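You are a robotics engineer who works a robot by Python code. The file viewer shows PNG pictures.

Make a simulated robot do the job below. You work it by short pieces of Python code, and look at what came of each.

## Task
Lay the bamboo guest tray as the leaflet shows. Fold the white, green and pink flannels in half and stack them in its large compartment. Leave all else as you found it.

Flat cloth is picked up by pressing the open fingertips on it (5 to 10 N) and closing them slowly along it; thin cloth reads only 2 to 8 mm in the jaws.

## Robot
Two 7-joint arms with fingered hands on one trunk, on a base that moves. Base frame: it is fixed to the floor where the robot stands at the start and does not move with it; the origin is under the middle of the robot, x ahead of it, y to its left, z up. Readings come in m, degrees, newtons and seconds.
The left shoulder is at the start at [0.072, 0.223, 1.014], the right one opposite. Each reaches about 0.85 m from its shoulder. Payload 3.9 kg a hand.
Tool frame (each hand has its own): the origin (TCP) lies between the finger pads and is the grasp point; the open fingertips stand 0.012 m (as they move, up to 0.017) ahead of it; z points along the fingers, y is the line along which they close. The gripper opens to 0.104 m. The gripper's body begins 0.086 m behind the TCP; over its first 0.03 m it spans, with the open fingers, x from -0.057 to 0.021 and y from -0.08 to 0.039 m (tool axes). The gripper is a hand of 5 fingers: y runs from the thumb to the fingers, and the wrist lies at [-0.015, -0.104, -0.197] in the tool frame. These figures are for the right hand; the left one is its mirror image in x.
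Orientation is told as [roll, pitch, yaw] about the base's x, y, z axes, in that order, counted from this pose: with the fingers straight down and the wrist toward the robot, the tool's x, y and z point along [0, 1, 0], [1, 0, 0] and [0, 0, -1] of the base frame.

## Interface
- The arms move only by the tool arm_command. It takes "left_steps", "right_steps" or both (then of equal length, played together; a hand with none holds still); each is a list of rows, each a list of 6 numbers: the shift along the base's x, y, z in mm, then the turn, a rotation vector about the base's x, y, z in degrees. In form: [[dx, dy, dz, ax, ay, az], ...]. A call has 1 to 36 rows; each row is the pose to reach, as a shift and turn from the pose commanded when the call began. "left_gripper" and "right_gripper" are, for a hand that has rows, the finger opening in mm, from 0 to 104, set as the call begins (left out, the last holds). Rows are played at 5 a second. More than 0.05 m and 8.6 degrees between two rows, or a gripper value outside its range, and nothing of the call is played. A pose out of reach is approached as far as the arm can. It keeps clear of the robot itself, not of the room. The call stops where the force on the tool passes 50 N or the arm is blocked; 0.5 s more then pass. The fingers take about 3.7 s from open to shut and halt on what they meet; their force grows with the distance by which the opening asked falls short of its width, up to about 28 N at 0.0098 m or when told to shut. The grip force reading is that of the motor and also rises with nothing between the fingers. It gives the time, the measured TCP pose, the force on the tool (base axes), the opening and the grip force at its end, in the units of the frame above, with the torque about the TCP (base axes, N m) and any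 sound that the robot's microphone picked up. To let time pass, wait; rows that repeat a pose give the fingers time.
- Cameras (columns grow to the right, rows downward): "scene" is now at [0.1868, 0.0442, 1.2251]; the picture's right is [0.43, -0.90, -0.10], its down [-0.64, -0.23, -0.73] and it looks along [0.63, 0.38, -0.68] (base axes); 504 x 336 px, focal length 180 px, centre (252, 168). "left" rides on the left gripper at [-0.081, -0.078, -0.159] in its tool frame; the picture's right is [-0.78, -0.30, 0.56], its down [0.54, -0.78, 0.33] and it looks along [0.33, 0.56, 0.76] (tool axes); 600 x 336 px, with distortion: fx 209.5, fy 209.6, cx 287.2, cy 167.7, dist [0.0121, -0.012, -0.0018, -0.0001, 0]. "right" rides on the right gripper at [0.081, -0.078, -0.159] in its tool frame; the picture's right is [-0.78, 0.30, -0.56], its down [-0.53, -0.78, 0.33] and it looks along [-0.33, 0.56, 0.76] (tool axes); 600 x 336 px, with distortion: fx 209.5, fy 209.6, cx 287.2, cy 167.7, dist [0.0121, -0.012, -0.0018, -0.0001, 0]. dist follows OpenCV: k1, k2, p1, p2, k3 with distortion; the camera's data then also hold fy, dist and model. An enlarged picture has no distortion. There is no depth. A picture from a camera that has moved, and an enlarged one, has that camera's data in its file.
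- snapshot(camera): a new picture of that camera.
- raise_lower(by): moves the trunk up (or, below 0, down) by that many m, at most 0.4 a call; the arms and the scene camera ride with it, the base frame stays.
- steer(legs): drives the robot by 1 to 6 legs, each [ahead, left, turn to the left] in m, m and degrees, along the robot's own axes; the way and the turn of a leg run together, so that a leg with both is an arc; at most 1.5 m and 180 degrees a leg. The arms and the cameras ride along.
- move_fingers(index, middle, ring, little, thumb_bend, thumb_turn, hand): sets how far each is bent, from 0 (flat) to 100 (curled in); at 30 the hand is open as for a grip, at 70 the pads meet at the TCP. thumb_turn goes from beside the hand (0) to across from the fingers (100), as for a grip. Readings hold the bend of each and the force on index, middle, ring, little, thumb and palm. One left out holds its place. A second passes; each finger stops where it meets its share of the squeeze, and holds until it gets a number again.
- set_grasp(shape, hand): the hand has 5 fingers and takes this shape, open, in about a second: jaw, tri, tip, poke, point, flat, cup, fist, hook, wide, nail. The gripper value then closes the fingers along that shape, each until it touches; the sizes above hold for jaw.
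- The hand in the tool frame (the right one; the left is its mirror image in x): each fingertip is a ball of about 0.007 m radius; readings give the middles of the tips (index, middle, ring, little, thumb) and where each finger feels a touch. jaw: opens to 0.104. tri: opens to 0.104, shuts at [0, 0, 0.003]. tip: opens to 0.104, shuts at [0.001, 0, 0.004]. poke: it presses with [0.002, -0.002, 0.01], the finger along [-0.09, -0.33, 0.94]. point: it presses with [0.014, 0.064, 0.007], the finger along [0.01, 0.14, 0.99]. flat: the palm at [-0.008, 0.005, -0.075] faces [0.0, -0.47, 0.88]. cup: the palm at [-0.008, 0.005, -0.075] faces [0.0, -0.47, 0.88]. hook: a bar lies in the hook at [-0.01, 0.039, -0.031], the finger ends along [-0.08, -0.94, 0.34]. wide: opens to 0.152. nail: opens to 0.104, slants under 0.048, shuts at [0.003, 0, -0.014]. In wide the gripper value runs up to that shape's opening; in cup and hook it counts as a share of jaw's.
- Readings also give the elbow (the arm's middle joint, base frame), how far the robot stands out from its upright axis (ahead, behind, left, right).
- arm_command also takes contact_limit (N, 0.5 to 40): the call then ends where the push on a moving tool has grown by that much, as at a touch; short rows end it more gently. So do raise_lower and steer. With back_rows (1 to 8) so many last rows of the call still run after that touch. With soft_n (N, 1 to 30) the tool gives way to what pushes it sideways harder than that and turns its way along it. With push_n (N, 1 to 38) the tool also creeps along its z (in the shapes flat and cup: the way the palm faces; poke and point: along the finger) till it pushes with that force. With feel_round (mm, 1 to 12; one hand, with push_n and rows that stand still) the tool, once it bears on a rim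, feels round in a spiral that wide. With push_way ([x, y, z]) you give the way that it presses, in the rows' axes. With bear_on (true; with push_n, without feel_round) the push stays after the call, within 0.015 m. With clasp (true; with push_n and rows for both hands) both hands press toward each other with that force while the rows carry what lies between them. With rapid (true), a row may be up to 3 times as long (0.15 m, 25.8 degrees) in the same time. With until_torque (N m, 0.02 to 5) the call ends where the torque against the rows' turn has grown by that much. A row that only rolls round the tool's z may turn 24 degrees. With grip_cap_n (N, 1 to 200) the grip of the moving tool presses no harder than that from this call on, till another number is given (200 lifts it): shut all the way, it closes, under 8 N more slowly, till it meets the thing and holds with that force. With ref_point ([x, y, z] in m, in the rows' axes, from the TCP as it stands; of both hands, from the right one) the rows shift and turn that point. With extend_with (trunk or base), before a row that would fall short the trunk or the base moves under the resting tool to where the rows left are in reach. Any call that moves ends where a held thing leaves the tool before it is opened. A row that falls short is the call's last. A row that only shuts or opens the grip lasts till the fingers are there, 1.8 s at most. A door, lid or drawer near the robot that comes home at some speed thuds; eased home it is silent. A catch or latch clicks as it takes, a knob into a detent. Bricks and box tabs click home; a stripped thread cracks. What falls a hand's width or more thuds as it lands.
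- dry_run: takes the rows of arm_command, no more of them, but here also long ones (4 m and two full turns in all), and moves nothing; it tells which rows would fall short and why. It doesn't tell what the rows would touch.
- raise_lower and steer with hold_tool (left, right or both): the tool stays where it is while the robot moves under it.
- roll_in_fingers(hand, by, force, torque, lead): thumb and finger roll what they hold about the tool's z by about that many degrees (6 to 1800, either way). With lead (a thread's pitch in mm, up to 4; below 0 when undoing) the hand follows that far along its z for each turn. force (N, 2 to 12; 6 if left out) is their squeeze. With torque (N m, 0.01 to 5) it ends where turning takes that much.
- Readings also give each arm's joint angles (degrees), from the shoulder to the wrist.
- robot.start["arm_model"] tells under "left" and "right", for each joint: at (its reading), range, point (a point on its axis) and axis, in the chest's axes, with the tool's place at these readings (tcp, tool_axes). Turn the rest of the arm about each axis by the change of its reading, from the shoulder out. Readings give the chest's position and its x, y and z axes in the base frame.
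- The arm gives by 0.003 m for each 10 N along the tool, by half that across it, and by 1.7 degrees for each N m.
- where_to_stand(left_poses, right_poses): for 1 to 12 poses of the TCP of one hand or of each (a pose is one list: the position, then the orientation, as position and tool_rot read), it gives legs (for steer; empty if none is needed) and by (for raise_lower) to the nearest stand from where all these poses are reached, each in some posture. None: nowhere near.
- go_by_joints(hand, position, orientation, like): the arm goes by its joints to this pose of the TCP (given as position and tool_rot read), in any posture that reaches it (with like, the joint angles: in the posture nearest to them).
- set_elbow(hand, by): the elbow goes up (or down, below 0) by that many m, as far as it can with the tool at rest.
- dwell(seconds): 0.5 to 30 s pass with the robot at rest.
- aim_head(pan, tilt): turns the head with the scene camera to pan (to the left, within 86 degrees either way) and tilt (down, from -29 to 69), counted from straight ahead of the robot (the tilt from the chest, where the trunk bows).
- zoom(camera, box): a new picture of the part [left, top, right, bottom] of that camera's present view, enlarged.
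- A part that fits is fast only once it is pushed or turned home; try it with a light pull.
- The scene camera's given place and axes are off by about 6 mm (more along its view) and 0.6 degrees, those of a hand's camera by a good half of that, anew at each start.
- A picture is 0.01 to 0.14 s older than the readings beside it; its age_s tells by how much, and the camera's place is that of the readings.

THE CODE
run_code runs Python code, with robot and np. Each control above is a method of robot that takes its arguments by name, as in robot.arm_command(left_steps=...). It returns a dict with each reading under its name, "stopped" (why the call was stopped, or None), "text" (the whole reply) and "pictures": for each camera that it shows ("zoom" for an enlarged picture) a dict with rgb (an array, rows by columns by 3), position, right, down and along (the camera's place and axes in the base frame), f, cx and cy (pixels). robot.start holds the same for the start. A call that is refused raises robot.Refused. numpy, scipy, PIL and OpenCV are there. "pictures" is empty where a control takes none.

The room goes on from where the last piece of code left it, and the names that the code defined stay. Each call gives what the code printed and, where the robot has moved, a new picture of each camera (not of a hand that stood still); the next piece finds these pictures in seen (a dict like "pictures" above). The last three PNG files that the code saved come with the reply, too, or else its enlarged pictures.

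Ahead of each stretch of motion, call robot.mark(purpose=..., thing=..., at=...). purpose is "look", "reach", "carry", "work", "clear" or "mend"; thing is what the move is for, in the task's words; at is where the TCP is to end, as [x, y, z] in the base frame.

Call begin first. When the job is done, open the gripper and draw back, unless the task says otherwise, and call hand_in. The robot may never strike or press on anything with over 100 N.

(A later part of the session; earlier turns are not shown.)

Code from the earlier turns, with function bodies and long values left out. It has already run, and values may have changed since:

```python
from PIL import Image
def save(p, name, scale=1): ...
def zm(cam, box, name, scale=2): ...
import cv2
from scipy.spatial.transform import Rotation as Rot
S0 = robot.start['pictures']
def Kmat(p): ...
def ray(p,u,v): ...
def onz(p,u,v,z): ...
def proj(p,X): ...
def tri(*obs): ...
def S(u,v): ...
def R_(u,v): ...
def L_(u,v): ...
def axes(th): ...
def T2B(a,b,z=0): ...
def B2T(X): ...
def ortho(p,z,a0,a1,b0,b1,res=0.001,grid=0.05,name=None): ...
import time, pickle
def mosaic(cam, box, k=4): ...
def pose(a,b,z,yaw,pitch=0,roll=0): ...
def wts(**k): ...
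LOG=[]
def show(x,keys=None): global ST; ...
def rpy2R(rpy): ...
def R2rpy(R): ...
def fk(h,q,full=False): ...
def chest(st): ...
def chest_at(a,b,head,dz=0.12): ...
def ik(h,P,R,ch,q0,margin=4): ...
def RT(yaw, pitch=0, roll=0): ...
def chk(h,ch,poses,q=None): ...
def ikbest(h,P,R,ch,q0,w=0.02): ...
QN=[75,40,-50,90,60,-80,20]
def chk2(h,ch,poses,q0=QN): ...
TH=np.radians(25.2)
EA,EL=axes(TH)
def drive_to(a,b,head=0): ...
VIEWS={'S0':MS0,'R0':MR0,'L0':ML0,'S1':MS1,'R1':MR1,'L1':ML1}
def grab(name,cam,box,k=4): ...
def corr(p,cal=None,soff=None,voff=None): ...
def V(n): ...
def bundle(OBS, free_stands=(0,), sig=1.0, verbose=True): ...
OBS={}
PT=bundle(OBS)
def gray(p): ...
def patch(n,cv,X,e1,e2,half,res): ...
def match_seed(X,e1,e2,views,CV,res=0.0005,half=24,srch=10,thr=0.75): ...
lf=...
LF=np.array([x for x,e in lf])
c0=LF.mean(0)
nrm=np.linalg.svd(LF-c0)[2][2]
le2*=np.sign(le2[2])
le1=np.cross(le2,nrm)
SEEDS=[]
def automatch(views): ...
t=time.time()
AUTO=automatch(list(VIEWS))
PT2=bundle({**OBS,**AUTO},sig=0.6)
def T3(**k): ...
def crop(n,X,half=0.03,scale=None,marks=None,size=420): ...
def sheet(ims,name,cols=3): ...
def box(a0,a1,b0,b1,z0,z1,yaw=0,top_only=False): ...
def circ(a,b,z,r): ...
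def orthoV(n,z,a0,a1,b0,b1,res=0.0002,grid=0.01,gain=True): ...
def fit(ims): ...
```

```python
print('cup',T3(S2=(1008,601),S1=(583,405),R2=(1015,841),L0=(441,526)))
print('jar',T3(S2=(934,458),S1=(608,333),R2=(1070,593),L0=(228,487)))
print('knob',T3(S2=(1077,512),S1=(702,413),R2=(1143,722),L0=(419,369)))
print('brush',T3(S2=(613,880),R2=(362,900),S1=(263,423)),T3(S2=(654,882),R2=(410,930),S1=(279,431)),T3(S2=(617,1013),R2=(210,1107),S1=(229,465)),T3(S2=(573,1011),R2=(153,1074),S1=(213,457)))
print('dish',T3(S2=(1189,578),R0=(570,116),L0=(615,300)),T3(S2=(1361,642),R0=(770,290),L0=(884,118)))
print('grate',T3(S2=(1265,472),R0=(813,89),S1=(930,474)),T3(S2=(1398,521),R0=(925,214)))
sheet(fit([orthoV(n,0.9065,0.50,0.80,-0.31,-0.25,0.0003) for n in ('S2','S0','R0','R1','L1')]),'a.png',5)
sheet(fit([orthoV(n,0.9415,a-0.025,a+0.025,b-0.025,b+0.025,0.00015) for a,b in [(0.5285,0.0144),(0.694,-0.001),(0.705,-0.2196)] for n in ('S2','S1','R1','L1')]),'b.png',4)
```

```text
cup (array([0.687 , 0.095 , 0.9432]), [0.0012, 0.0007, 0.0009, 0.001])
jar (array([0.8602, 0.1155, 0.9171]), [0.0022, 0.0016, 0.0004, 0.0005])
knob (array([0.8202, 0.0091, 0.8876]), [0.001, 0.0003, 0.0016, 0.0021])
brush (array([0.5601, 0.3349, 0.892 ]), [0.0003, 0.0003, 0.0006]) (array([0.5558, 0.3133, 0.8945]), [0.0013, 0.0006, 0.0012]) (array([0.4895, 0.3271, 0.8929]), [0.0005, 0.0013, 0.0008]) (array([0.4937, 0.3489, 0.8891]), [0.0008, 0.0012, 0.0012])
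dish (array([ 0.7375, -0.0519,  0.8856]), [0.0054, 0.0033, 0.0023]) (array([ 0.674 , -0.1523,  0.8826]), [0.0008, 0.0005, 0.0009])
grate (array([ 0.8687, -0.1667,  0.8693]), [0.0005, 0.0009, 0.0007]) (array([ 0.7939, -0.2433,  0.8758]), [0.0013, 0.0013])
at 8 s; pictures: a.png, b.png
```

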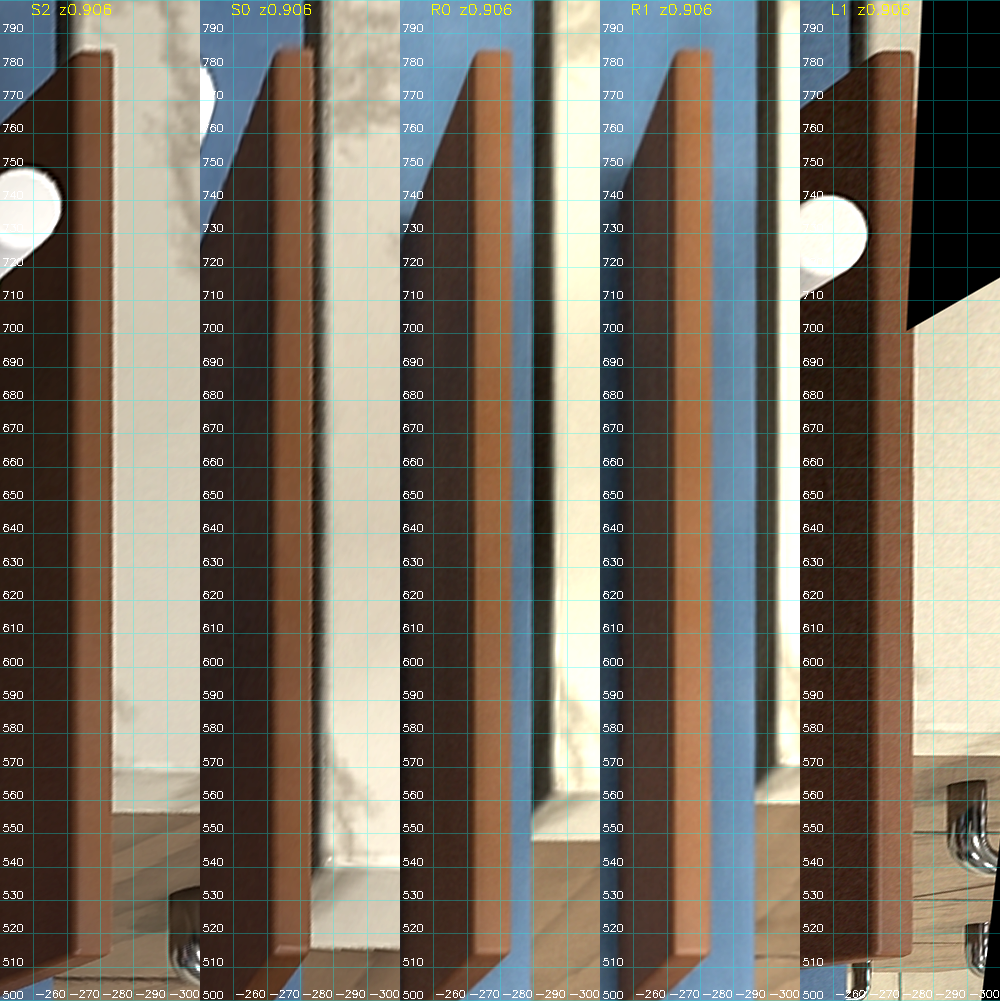

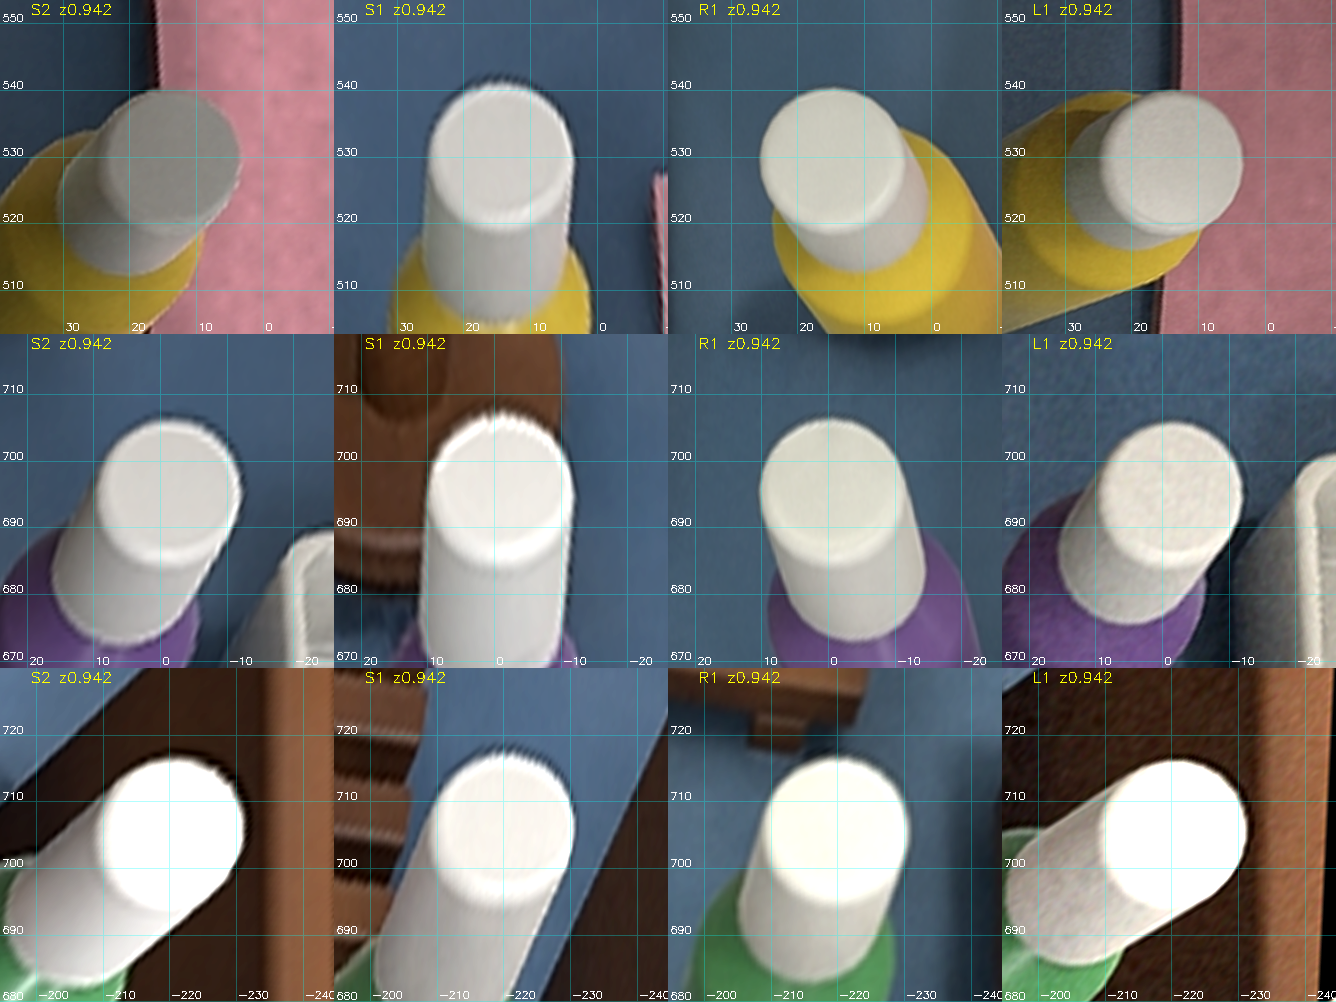

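```python
CH=chest(ST)
def tcpT(h,st=None):
    st=st or ST; return B2T(st[h+'_position'])
def toolR(h,st=None):
    st=st or ST; return rpy2R(st[h+'_tool_rot'])
def rpyT(h,st=None): return R2rpy(Rot.from_euler('z',-TH).as_matrix()@toolR(h,st))
qg,e,el=ikbest('right',T2B(0.63,-0.278,1.0),RT(90),CH,QN);print(qg.round(0),e,B2T(el))
qg2,e,el=ikbest('right',T2B(0.63,-0.278,0.9),RT(90),CH,QN);print(qg2.round(0),e,B2T(el))
q0=np.array(ST['right_joint angles'])
def simpath(h,q0,q1):
    P0=CH[0]+CH[1]@fk(h,q0)[0];P1=CH[0]+CH[1]@fk(h,q1)[0]
    for t in np.linspace(0,1,11):
        p,R,J=fk(h,q0+(q1-q0)*t,True);P=CH[0]+CH[1]@p
        u=(P1-P0)/np.linalg.norm(P1-P0);dev=np.linalg.norm((P-P0)-u*((P-P0)@u))
        print('%.1f'%t,'tcp',B2T(P).round(2),'wrist',B2T(CH[0]+CH[1]@J[5]).round(2),'elbow',B2T(CH[0]+CH[1]@J[3]).round(2),'dev %.2f'%dev)
simpath('right',q0,qg)
def rows_to(h,way,step=0.04,ang=7.5,st=None,ease=True):
    # way: list of (pos in table axes, R) ; returns rows for arm_command
    p0,Rr0=CMD[h]
    pts=[(p0,Rr0)]+[(T2B(*p),R) for p,R in way];rows=[]
    for (pa,Ra),(pb,Rb) in zip(pts[:-1],pts[1:]):
        rv=Rot.from_matrix(Rb@Ra.T).as_rotvec()
        n=int(max(1,np.ceil(np.linalg.norm(pb-pa)/step-1e-6),np.ceil(np.degrees(np.linalg.norm(rv))/ang-1e-6)))
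        for i in range(1,n+1):
            p=pa+(pb-pa)*i/n;R=Rot.from_rotvec(rv*i/n).as_matrix()@Ra
            rows.append([*((p-p0)*1000),*np.degrees(Rot.from_matrix(R@Rr0.T).as_rotvec())])
    return [[round(float(v),2) for v in r_] for r_ in rows]
CMD={h:(np.array(ST[h+'_position']),toolR(h)) for h in ('left','right')}
rows=rows_to('right',[((0.63,-0.278,1.0),RT(90))])
print(robot.dry_run(right_steps=rows)['text'])
```

```text
[  94.   76.  -80.   69.  124. -102.  -90.] 0.005359861902306733 [ 0.3516 -0.3236  1.1499]
[ 68.  76. -66.  69. 121. -93. -97.] 0.0038760681723406507 [ 0.3483 -0.3227  1.1113]
0.0 tcp [0.66 0.19 1.19] wrist [0.56 0.17 1.38] elbow [ 0.53 -0.12  1.29] dev 0.00
0.1 tcp [0.63 0.24 1.19] wrist [0.6  0.13 1.38] elbow [ 0.52 -0.15  1.27] dev 0.04
0.2 tcp [0.62 0.27 1.26] wrist [0.63 0.08 1.37] elbow [ 0.52 -0.17  1.26] dev 0.06
0.3 tcp [0.66 0.25 1.36] wrist [0.66 0.03 1.36] elbow [ 0.51 -0.2   1.24] dev 0.13
0.4 tcp [0.76 0.16 1.44] wrist [ 0.69 -0.03  1.34] elbow [ 0.49 -0.22  1.22] dev 0.26
0.5 tcp [0.86 0.02 1.44] wrist [ 0.7  -0.09  1.32] elbow [ 0.48 -0.25  1.2 ] dev 0.36
0.6 tcp [ 0.93 -0.13  1.35] wrist [ 0.71 -0.15  1.3 ] elbow [ 0.46 -0.27  1.19] dev 0.39
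0.7 tcp [ 0.92 -0.25  1.22] wrist [ 0.71 -0.21  1.27] elbow [ 0.43 -0.28  1.18] dev 0.34
0.8 tcp [ 0.85 -0.31  1.09] wrist [ 0.7  -0.27  1.25] elbow [ 0.41 -0.3   1.16] dev 0.24
0.9 tcp [ 0.74 -0.3   1.01] wrist [ 0.68 -0.33  1.22] elbow [ 0.38 -0.31  1.16] dev 0.11
1.0 tcp [ 0.63 -0.28  1.  ] wrist [ 0.65 -0.38  1.2 ] elbow [ 0.35 -0.32  1.15] dev 0.00
right hand would fall short: row 7, 8, 9, 10, 11, 12, 13 (row 7: joint 7 at its end (1 is at the shoulder); short by 0.035 m and 6.0 degrees; another posture of the arm reaches the last pose; with extend_with the robot looks for a place from which the rows are in reach)
right fingertips at the last pose, as now bent (base frame): [[0.658, 0.065, 0.998], [0.673, 0.073, 0.997], [0.688, 0.081, 1.001], [0.703, 0.085, 1.02], [0.713, -0.038, 0.999]]
at 8 s; pictures: scene
```

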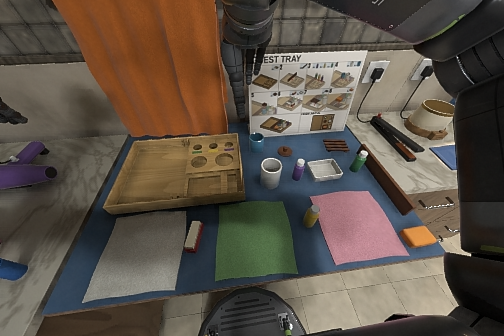

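```python
def pathstat(h,q0,q1):
    P=np.array([B2T(CH[0]+CH[1]@fk(h,q0+(q1-q0)*t)[0]) for t in np.linspace(0,1,21)])
    u=P[-1]-P[0];L=np.linalg.norm(u);u/=L
    tt=np.clip((P-P[0])@u,0,L);dev=np.linalg.norm(P-P[0]-np.outer(tt,u),axis=1)
    return dev.max(),P.min(0).round(2),P.max(0).round(2)
for mid in [(0.66,0.19,1.185,0),(0.6,-0.1,1.08,0),(0.58,-0.2,1.05,0),(0.55,-0.25,1.05,0),(0.55,-0.25,1.05,25),(0.52,-0.25,1.03,0),(0.6,-0.25,1.03,0)]:
    qa,e,_=ik('right',T2B(*mid[:3]),RT(mid[3]),CH,ST['right_joint angles'])
    for end in [(0.62,-0.278,1.02,90,0),(0.60,-0.278,1.02,45,0),(0.6,-0.278,1.02,0,0)]:
        qb,e2,_=ikbest('right',T2B(*end[:3]),RT(end[3]),CH,QN)
        d=pathstat('right',qa,qb)
        print(mid,end,qa.round(0),round(e),qb.round(0),'dev %.2f'%d[0],d[1],d[2])
print(B2T(tri((seen['right'],528,142),(S0['right'],600,0))[0]) if False else '')
```

```text
(0.66, 0.19, 1.185, 0) (0.62, -0.278, 1.02, 90, 0) [ 121.   22.  -77.  103.  -97.  101. -101.] 0 [  98.   78.  -82.   71.  125. -104.  -88.] dev 0.40 [ 0.61 -0.31  1.02] [0.93 0.27 1.46]
(0.66, 0.19, 1.185, 0) (0.6, -0.278, 1.02, 45, 0) [ 121.   22.  -77.  103.  -97.  101. -101.] 0 [ 73.  97. -60.  95. 120. -74. -47.] dev 0.33 [ 0.59 -0.3   1.02] [0.86 0.25 1.41]
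(0.66, 0.19, 1.185, 0) (0.6, -0.278, 1.02, 0, 0) [ 121.   22.  -77.  103.  -97.  101. -101.] 0 [-19.  73.  50. 114.  78. -84.  10.] dev 0.30 [ 0.58 -0.32  1.02] [0.79 0.27 1.41]
(0.6, -0.1, 1.08, 0) (0.62, -0.278, 1.02, 90, 0) [ 114.   82.  -81.  132.  -97.   86. -130.] 0 [  98.   78.  -82.   71.  125. -104.  -88.] dev 0.37 [ 0.6  -0.39  1.01] [0.83 0.04 1.38]
(0.6, -0.1, 1.08, 0) (0.6, -0.278, 1.02, 45, 0) [ 114.   82.  -81.  132.  -97.   86. -130.] 0 [ 73.  97. -60.  95. 120. -74. -47.] dev 0.31 [ 0.58 -0.36  1.02] [0.77 0.04 1.35]
(0.6, -0.1, 1.08, 0) (0.6, -0.278, 1.02, 0, 0) [ 114.   82.  -81.  132.  -97.   86. -130.] 0 [-19.  73.  50. 114.  78. -84.  10.] dev 0.32 [ 0.58 -0.3   1.02] [0.75 0.08 1.39]
(0.58, -0.2, 1.05, 0) (0.62, -0.278, 1.02, 90, 0) [ 115.  100.  -88.  127.  -96.   79. -152.] 0 [  98.   78.  -82.   71.  125. -104.  -88.] dev 0.36 [ 0.58 -0.45  1.01] [ 0.79 -0.08  1.36]
(0.58, -0.2, 1.05, 0) (0.6, -0.278, 1.02, 45, 0) [ 115.  100.  -88.  127.  -96.   79. -152.] 0 [ 73.  97. -60.  95. 120. -74. -47.] dev 0.32 [ 0.58 -0.4   1.02] [ 0.74 -0.07  1.34]
(0.58, -0.2, 1.05, 0) (0.6, -0.278, 1.02, 0, 0) [ 115.  100.  -88.  127.  -96.   79. -152.] 0 [-19.  73.  50. 114.  78. -84.  10.] dev 0.37 [ 0.58 -0.31  1.02] [ 0.75 -0.01  1.39]
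(0.55, -0.25, 1.05, 0) (0.62, -0.278, 1.02, 90, 0) [ 119.  108.  -88.  123.  -92.   81. -164.] 0 [  98.   78.  -82.   71.  125. -104.  -88.] dev 0.36 [ 0.55 -0.47  1.01] [ 0.76 -0.14  1.37]
(0.55, -0.25, 1.05, 0) (0.6, -0.278, 1.02, 45, 0) [ 119.  108.  -88.  123.  -92.   81. -164.] 0 [ 73.  97. -60.  95. 120. -74. -47.] dev 0.33 [ 0.55 -0.42  1.02] [ 0.72 -0.12  1.35]
(0.55, -0.25, 1.05, 0) (0.6, -0.278, 1.02, 0, 0) [ 119.  108.  -88.  123.  -92.   81. -164.] 0 [-19.  73.  50. 114.  78. -84.  10.] dev 0.40 [ 0.55 -0.31  1.02] [ 0.74 -0.05  1.41]
(0.55, -0.25, 1.05, 25) (0.62, -0.278, 1.02, 90, 0) [ 131.  103.  -98.  125.  -90.   85. -168.] 63 [  98.   78.  -82.   71.  125. -104.  -88.] dev 0.37 [ 0.55 -0.45  1.01] [ 0.78 -0.1   1.38]
(0.55, -0.25, 1.05, 25) (0.6, -0.278, 1.02, 45, 0) [ 131.  103.  -98.  125.  -90.   85. -168.] 63 [ 73.  97. -60.  95. 120. -74. -47.] dev 0.34 [ 0.55 -0.41  1.02] [ 0.73 -0.08  1.36]
(0.55, -0.25, 1.05, 25) (0.6, -0.278, 1.02, 0, 0) [ 131.  103.  -98.  125.  -90.   85. -168.] 63 [-19.  73.  50. 114.  78. -84.  10.] dev 0.39 [ 0.55 -0.31  1.02] [ 0.74 -0.02  1.41]
(0.52, -0.25, 1.03, 0) (0.62, -0.278, 1.02, 90, 0) [ 121.  115.  -90.  128.  -93.   80. -166.] 0 [  98.   78.  -82.   71.  125. -104.  -88.] dev 0.35 [ 0.52 -0.48  1.01] [ 0.75 -0.14  1.36]
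(0.52, -0.25, 1.03, 0) (0.6, -0.278, 1.02, 45, 0) [ 121.  115.  -90.  128.  -93.   80. -166.] 0 [ 73.  97. -60.  95. 120. -74. -47.] dev 0.33 [ 0.52 -0.43  1.02] [ 0.7  -0.13  1.34]
(0.52, -0.25, 1.03, 0) (0.6, -0.278, 1.02, 0, 0) [ 121.  115.  -90.  128.  -93.   80. -166.] 0 [-19.  73.  50. 114.  78. -84.  10.] dev 0.42 [ 0.52 -0.31  1.02] [ 0.74 -0.05  1.41]
(0.6, -0.25, 1.03, 0) (0.62, -0.278, 1.02, 90, 0) [ 113.  101.  -91.  118.  -96.   73. -162.] 0 [  98.   78.  -82.   71.  125. -104.  -88.] dev 0.35 [ 0.6  -0.47  1.01] [ 0.78 -0.14  1.33]
(0.6, -0.25, 1.03, 0) (0.6, -0.278, 1.02, 45, 0) [ 113.  101.  -91.  118.  -96.   73. -162.] 0 [ 73.  97. -60.  95. 120. -74. -47.] dev 0.31 [ 0.6  -0.43  1.02] [ 0.73 -0.13  1.32]
(0.6, -0.25, 1.03, 0) (0.6, -0.278, 1.02, 0, 0) [ 113.  101.  -91.  118.  -96.   73. -162.] 0 [-19.  73.  50. 114.  78. -84.  10.] dev 0.38 [ 0.6  -0.32  1.02] [ 0.75 -0.06  1.38]
at 8 s; pictures: none, as the robot has not moved
```

```python
def sync(h): CMD[h]=(np.array(ST[h+'_position']),toolR(h))
def brief(x,hs=('right','left')):
    global ST
    ST=x; LOG.append({k:v for k,v in x.items() if k!='pictures'})
    print('t',x['t'],'stopped:',x['stopped'])
    known=('t:','left_','right_','trunk travel','robot x','stands out','chest ','head pan')
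    for ln in x['text'].split('\n'):
        if not ln.startswith(known): print('  !',ln)
    for h in hs:
        print(' ',h,'T',tcpT(h).round(4),'rpy',rpyT(h).round(1),'F',B2T(np.array(x[h+'_ft_force'],float)).round(1),'M',B2T(np.array(x[h+'_torque'],float)).round(2),'gap',x[h+'_finger_gap'],'grip',x[h+'_grasp_force'],x[h+'_finger forces'],'q',np.round(x[h+'_joint angles']).astype(int))
tgt=T2B(0.62,-0.278,1.02)
qg,e,el=ikbest('right',tgt,RT(90),CH,QN)
robot.mark(purpose='reach',thing='divider of the guest tray',at=T2B(0.632,-0.278,0.90).tolist())
try:
    x=robot.go_by_joints(hand='right',position=tgt.tolist(),orientation=R2rpy(RT(90)).tolist(),like=qg.tolist()); brief(x)
    CMD['right']=(tgt,RT(90))
except robot.Refused as ex: print('refused',ex)
```

```text
t 13.8 stopped: None
  right T [ 0.6197 -0.2782  1.0191] rpy [-0.   0.1 89.8] F [ 0.5 -0.   0. ] M [0.   0.08 0.04] gap 0.1037 grip 0.0 [0.0, 0.0, 0.1, 0.0, 0.0, 0.0] q [  92   78  -75   71  123 -105  -87]
  left T [0.6441 0.6332 1.1439] rpy [0.  0.  0.2] F [-0.1  0.   0.1] M [ 0.   -0.02 -0.01] gap 0.1037 grip 0.0 [0.1, 0.0, 0.0, 0.1, 0.0, 0.0] q [  71   73  -22  107   79 -103   24]
at 14 s; pictures: scene, right
```

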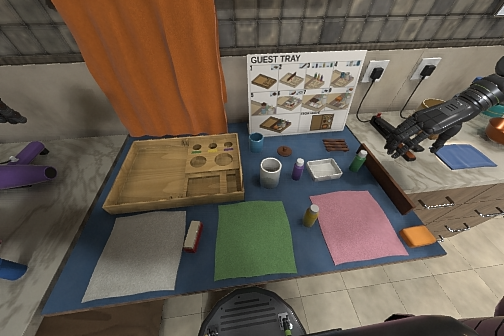

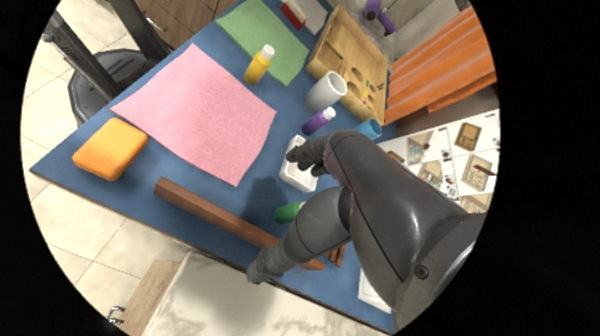

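```python
MR3=grab('R3','right',[40,0,500,320],3)
save(MR3,'a.png')
t=time.time();AUTO=automatch(list(VIEWS));print(time.time()-t,len(AUTO),sum('R3' in v for v in AUTO.values()))
PT2=bundle({**OBS,**AUTO},sig=0.6)
for k in ('lg','ly','lp','cy','cp','cg','gFL','gFR'): print(k,B2T(PT2[k]))
```

```text
9.546650886535645 193 54
scene [-1.1  3.5 -4.6] [-0.06 -0.57 -0.04] sd [0.6 1.3 1.3] [0.06 0.07 0.07]
left [-0.1  0.   6.2] [ 0.42 -0.01 -0.24] sd [1.1 0.9 1.4] [0.07 0.06 0.07]
right [ 2.3 -0.1 -3.6] [-0.06  0.16 -0.11] sd [1.1 0.7 1.4] [0.06 0.06 0.07]
stand 0 [ 0.7  0.3 -0. ] [-0.    0.02 -0.  ]
L0 65 med px 0.23 [ 0.  -0.1  0.1] [ 0.01 -0.   -0.  ]
L1 99 med px 0.18 [ 0.1 -0.1 -0.2] [-0.02 -0.03  0.  ]
L2 37 med px 0.20 [-0.1  0.2  0.1] [-0.01 -0.01 -0.  ]
R0 43 med px 0.21 [0.1 0.1 0.2] [-0.01  0.02  0.02]
R1 40 med px 0.15 [ 0.  0. -0.] [-0.    0.01 -0.  ]
R2 59 med px 0.23 [ 0.  -0.2 -0.2] [0.02 0.   0.01]
R3 54 med px 0.18 [ 0.  -0.   0.2] [ 0.04 -0.01 -0.03]
S0 128 med px 0.11 [-0.3  0.  -0. ] [0.   0.02 0.01]
S1 177 med px 0.08 [0.1 0.1 0. ] [0.03 0.   0.  ]
S2 194 med px 0.11 [ 0.1 -0.  -0. ] [-0.02  0.01  0.01]
lg [0.8394 0.3439 0.8854]
ly [0.8395 0.2838 0.8855]
lp [0.8388 0.2241 0.8861]
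cy [0.5284 0.0145 0.9432]
cp [ 0.6937 -0.0009  0.9421]
cg [ 0.7047 -0.2195  0.9408]
gFL [0.6141 0.2676 0.8639]
gFR [0.6049 0.0712 0.863 ]
at 14 s; pictures: a.png
```

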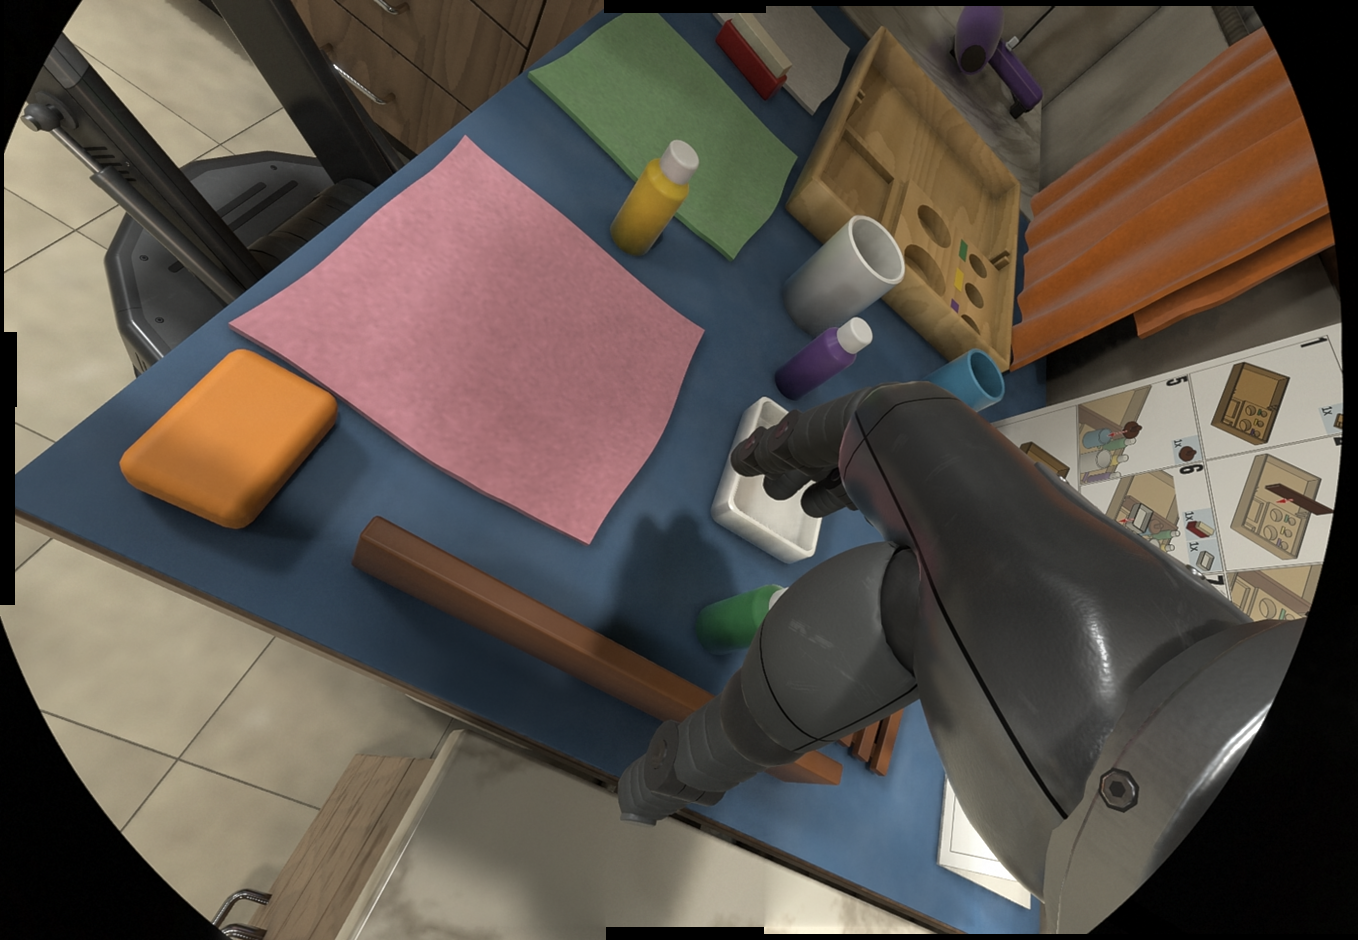

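```python
from scipy.spatial.transform import Slerp
def path(h,way,step=0.04,ang=7.5,rnd=0.03,nmin=1,ease=0.012,last=None):
    """flowing path through waypoints [(pos_table,R),...] with rounded corners and eased ends -> list of (pos_base,R)"""
    p0,Rr0=CMD[h];P=[p0]+[T2B(*p) for p,R in way];Rs=[Rr0]+[R for p,R in way]
    K=step/np.radians(ang)
    seg=[max(np.linalg.norm(P[i+1]-P[i]),K*np.linalg.norm(Rot.from_matrix(Rs[i+1]@Rs[i].T).as_rotvec()),1e-6) for i in range(len(P)-1)]
    S=np.r_[0,np.cumsum(seg)];sl=Slerp(S,Rot.from_matrix(np.array(Rs)));P=np.array(P)
    lin=lambda s_:np.array([np.interp(s_,S,P[:,k]) for k in range(3)])
    def at(s_):
        for i in range(1,len(S)-1):
            r_=min(rnd,seg[i-1]/2,seg[i]/2)
            if r_>0 and abs(s_-S[i])<r_:
                t=(s_-S[i]+r_)/(2*r_);return (1-t)**2*lin(S[i]-r_)+2*t*(1-t)*P[i]+t*t*lin(S[i]+r_)
        return lin(s_)
    L=S[-1];last=ease if last is None else last
    for n in range(nmin,200):
        v=np.array([min(step,ease*(i+1),last*(n-i)*1.0) for i in range(n)])
        if v.sum()>=L: break
    ss=np.minimum(np.cumsum(v)*L/v.sum(),L)
    return [(at(s_),sl(s_).as_matrix()) for s_ in ss]
def torows(h,pl):
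    p0,Rr0=CMD[h]
    return [[round(float(v),2) for v in (*((p-p0)*1000),*np.degrees(Rot.from_matrix(R@Rr0.T).as_rotvec()))] for p,R in pl]
def play(pls,grip=None,quiet=False,dry=False,**kw):
    n=max(len(p) for p in pls.values());args={}
    for h,pl in pls.items():
        pl=list(pl)+[pl[-1]]*(n-len(pl));args[h+'_steps']=torows(h,pl)
    if dry: print(n,'rows:',robot.dry_run(**args)['text']);return
    for h,g in (grip or {}).items(): args[h+'_gripper']=g
    x=robot.arm_command(**args,**kw);brief(x,() if quiet else tuple(pls))
    for h,pl in pls.items():
        CMD[h]=pl[-1]
        if x['stopped'] or 'push_n' in kw or 'soft_n' in kw: sync(h)
    return x
def go(h,way,grip=None,hold=0,step=0.04,ang=7.5,rnd=0.03,nmin=1,ease=0.012,last=None,**kw):
    pl=path(h,way,step,ang,rnd,nmin,ease,last);pl+=[pl[-1]]*hold
    return play({h:pl},None if grip is None else {h:grip},**kw)
def still(h,n=1,grip=None,**kw): return play({h:[CMD[h]]*n},None if grip is None else {h:grip},**kw)
go('right',[((0.635,-0.278,0.96),RT(89.9)),((0.635,-0.278,0.899),RT(89.9))],dry=True)
x=robot.set_grasp(shape='tri',hand='right');brief(x,('right',));print(x['right_fingertips'])
x=go('right',[((0.633,-0.278,0.97),RT(89.9)),((0.633,-0.278,0.899),RT(89.9))],grip=40,step=0.02,ease=0.007);print(x['right_fingertips'])
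```

```text
6 rows: every row is in reach
right fingertips at the last pose, as now bent (base frame): [[0.663, 0.069, 0.896], [0.678, 0.077, 0.895], [0.693, 0.084, 0.899], [0.708, 0.089, 0.918], [0.718, -0.035, 0.897]]
t 14.7 stopped: None
  right T [ 0.6201 -0.2786  1.0192] rpy [ 0.1  0.2 89.8] F [0.6 0.1 0. ] M [-0.04  0.08  0.05] gap 0.1022 grip 0.0 [0.0, 0.0, 0.0, 0.0, 0.0, 0.0] q [  92   78  -75   71  123 -105  -87]
[[0.0078, 0.0583, 0.0032], [-0.0086, 0.0585, 0.0039], [-0.0255, -0.0076, -0.0491], [-0.0369, -0.0096, -0.0559], [-0.0001, -0.0594, 0.0018]]
t 17.5 stopped: None
  ! right joints allow a turn about the tool's z of: [240.0, -90.0]
  right T [ 0.6324 -0.2783  0.8991] rpy [ 0.1  0.2 89.8] F [0.2 0.1 0.3] M [-0.06  0.03  0.  ] gap 0.0402 grip 0.0 [0.1, 0.0, 0.0, 0.0, 0.1, 0.0] q [ 80  76 -81  69 125 -90 -99]
[[0.0101, 0.0267, 0.0039], [-0.0095, 0.0273, 0.0045], [-0.0254, -0.0072, -0.0557], [-0.0364, -0.008, -0.0619], [0.0005, -0.0279, 0.0029]]
at 18 s; pictures: scene, right
```

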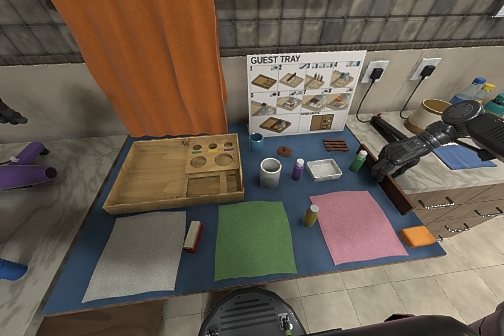

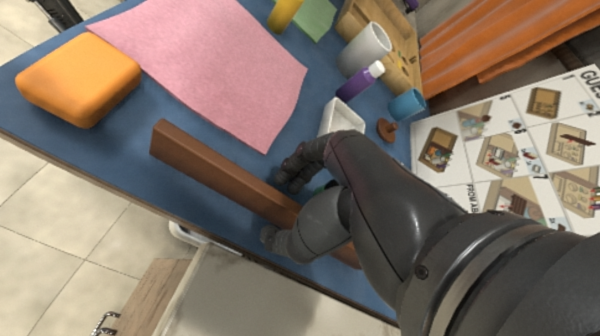

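```python
MR4=grab('R4','right',[100,60,400,300],3)
def divmarks(c,yaw,ztop,pitch=0): 
    L=box(c[0]-0.1358,c[0]+0.1358,c[1]-0.0055,c[1]+0.0055,ztop-0.046,ztop,yaw); return L
def overlay(n,marks,name,scale=1):
    p=V(n);im=p['rgb'].copy()
    im=np.clip(im.astype(float)*(110/max(im.mean(),30)),0,255).astype(np.uint8)
    if scale!=1: im=cv2.resize(im,None,fx=scale,fy=scale,interpolation=cv2.INTER_CUBIC)
    for line in marks:
        q=proj(p,np.array([T2B(*x) for x in line]))*scale-0.5
        if len(q)==1: cv2.circle(im,tuple(np.round(q[0]).astype(int)),3,(0,255,255),-1)
        else: cv2.polylines(im,[np.round(q*16).astype(np.int32)],False,(0,255,255),1,cv2.LINE_AA,4)
    Image.fromarray(im).save(name)
def tips(h,st=None):
    st=st or ST; return [B2T(np.array(st[h+'_position'])+toolR(h,st)@np.array(t)) for t in st[h+'_fingertips']]
overlay('R4',divmarks((0.6488,-0.278),-0.1,0.9068)+[[t] for t in tips('right')],'a.png',1.5)
robot.mark(purpose='carry',thing='divider of the guest tray',at=T2B(0.755,0.392,0.905).tolist())
x=still('right',6,grip=0);print(x['right_fingertips'])
```

```text
t 20.9 stopped: None
  ! right joints allow a turn about the tool's z of: [240.0, -90.0]
  right T [ 0.6323 -0.2784  0.8991] rpy [ 0.1  0.2 89.9] F [0.2 0.1 0.5] M [-0.07  0.02  0.04] gap 0.0039 grip 27.6 [12.2, 14.8, 0.0, 0.0, 27.1, 0.0] q [ 80  76 -81  69 125 -90 -99]
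[[0.0106, 0.0071, 0.0039], [-0.0092, 0.0079, 0.0037], [-0.0241, -0.0066, -0.065], [-0.037, -0.0043, -0.0701], [-0.0003, -0.0135, 0.002]]
at 21 s; pictures: scene, right, a.png
```

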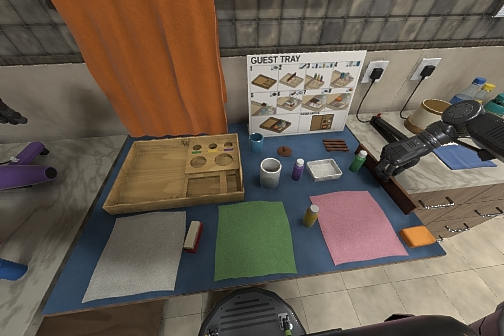

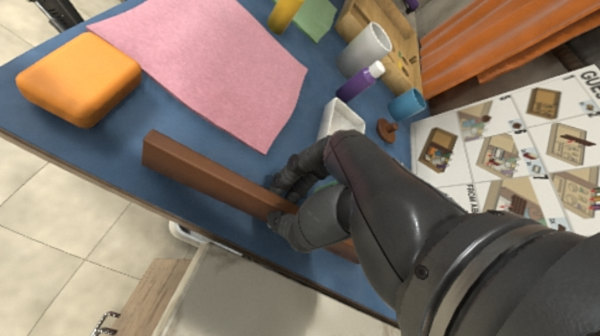

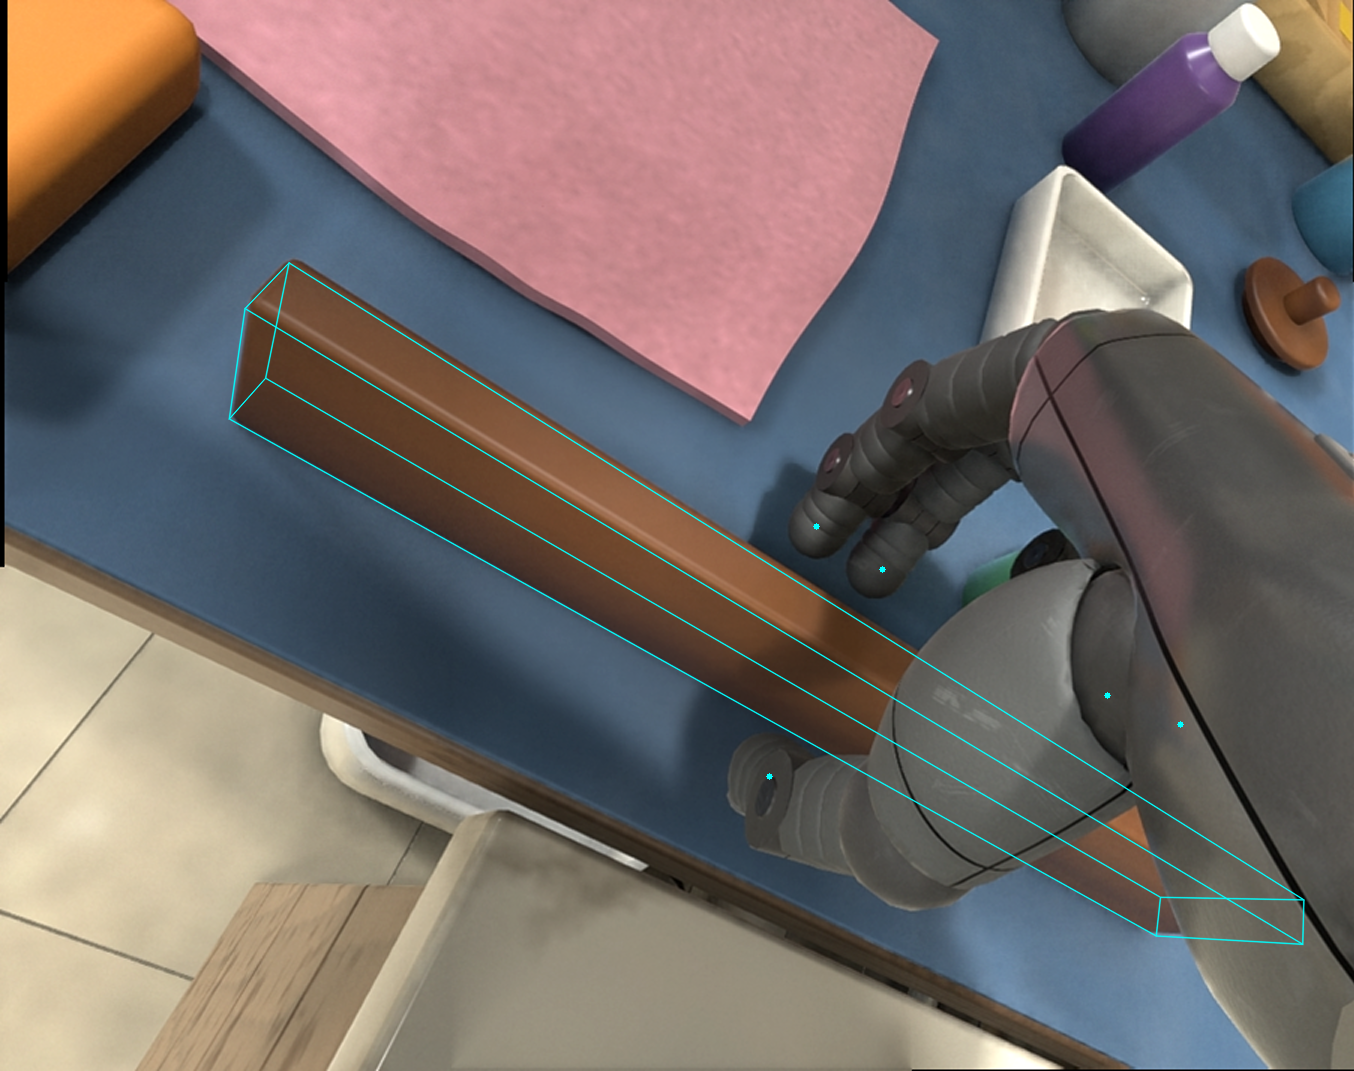

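```python
way=[((0.633,-0.278,1.02),RT(89.9)),((0.755,0.395,1.02),RT(87.6)),((0.755,0.395,0.955),RT(87.6))]
go('right',way,step=0.04,rnd=0.06,ease=0.008,dry=True)
x=go('right',way,step=0.04,rnd=0.06,ease=0.008);print(x['right_fingertips'])
```

```text
26 rows: every row is in reach
right fingertips at the last pose, as now bent (base frame): [[0.502, 0.681, 0.951], [0.52, 0.69, 0.951], [0.54, 0.683, 1.02], [0.551, 0.689, 1.025], [0.52, 0.667, 0.953]]
t 27.3 stopped: None
  ! right joints allow a turn about the tool's z of: [110.0, -20.0]
  right T [0.7551 0.3948 0.9551] rpy [ 0.1  0.1 87.6] F [ 0.1  0.3 -0.9] M [-0.04  0.06  0.01] gap 0.0047 grip 28.1 [11.7, 13.8, 0.0, 0.0, 25.4, 0.1] q [ 92  -7 -85  49 107 -62 -37]
[[0.0062, 0.0063, 0.0032], [-0.0084, 0.0078, 0.0044], [-0.0249, -0.005, -0.0655], [-0.037, -0.0053, -0.0715], [-0.0037, -0.0127, 0.002]]
at 27 s; pictures: scene, right
```

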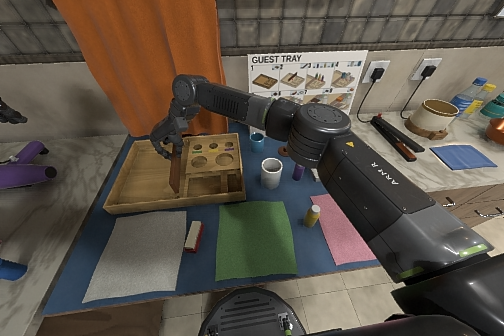

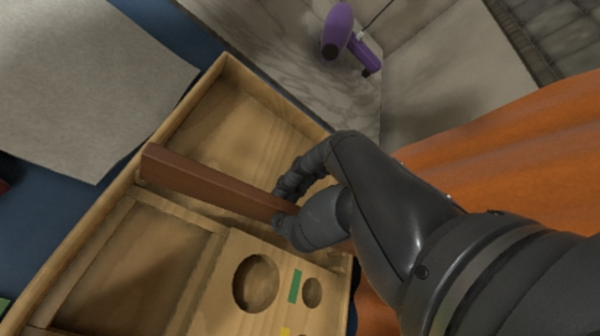

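```python
grab('S5','scene',[135,125,235,215],6);grab('R5','right',[100,100,380,300],4);grab('L5','left',[380,30,600,200],4)
def divm(c,rpy,L=0.2715,W=0.011,H=0.046):
    R=Rot.from_euler('xyz',rpy,degrees=True).as_matrix()
    return [[tuple(np.array(c)+R@np.array(p)) for p in ln] for ln in box(-L/2,L/2,-W/2,W/2,-H/2,H/2)]
m=divm((0.771,0.392,0.94),(0,0,0))+box(0.633,0.909,0.385,0.399,0,0.898,-0.2,True)
overlay('S5',m,'a.png',2);overlay('R5',m,'b.png',1.3);overlay('L5',m,'c.png',1.3)
```

```text
at 27 s; pictures: a.png, b.png, c.png
```

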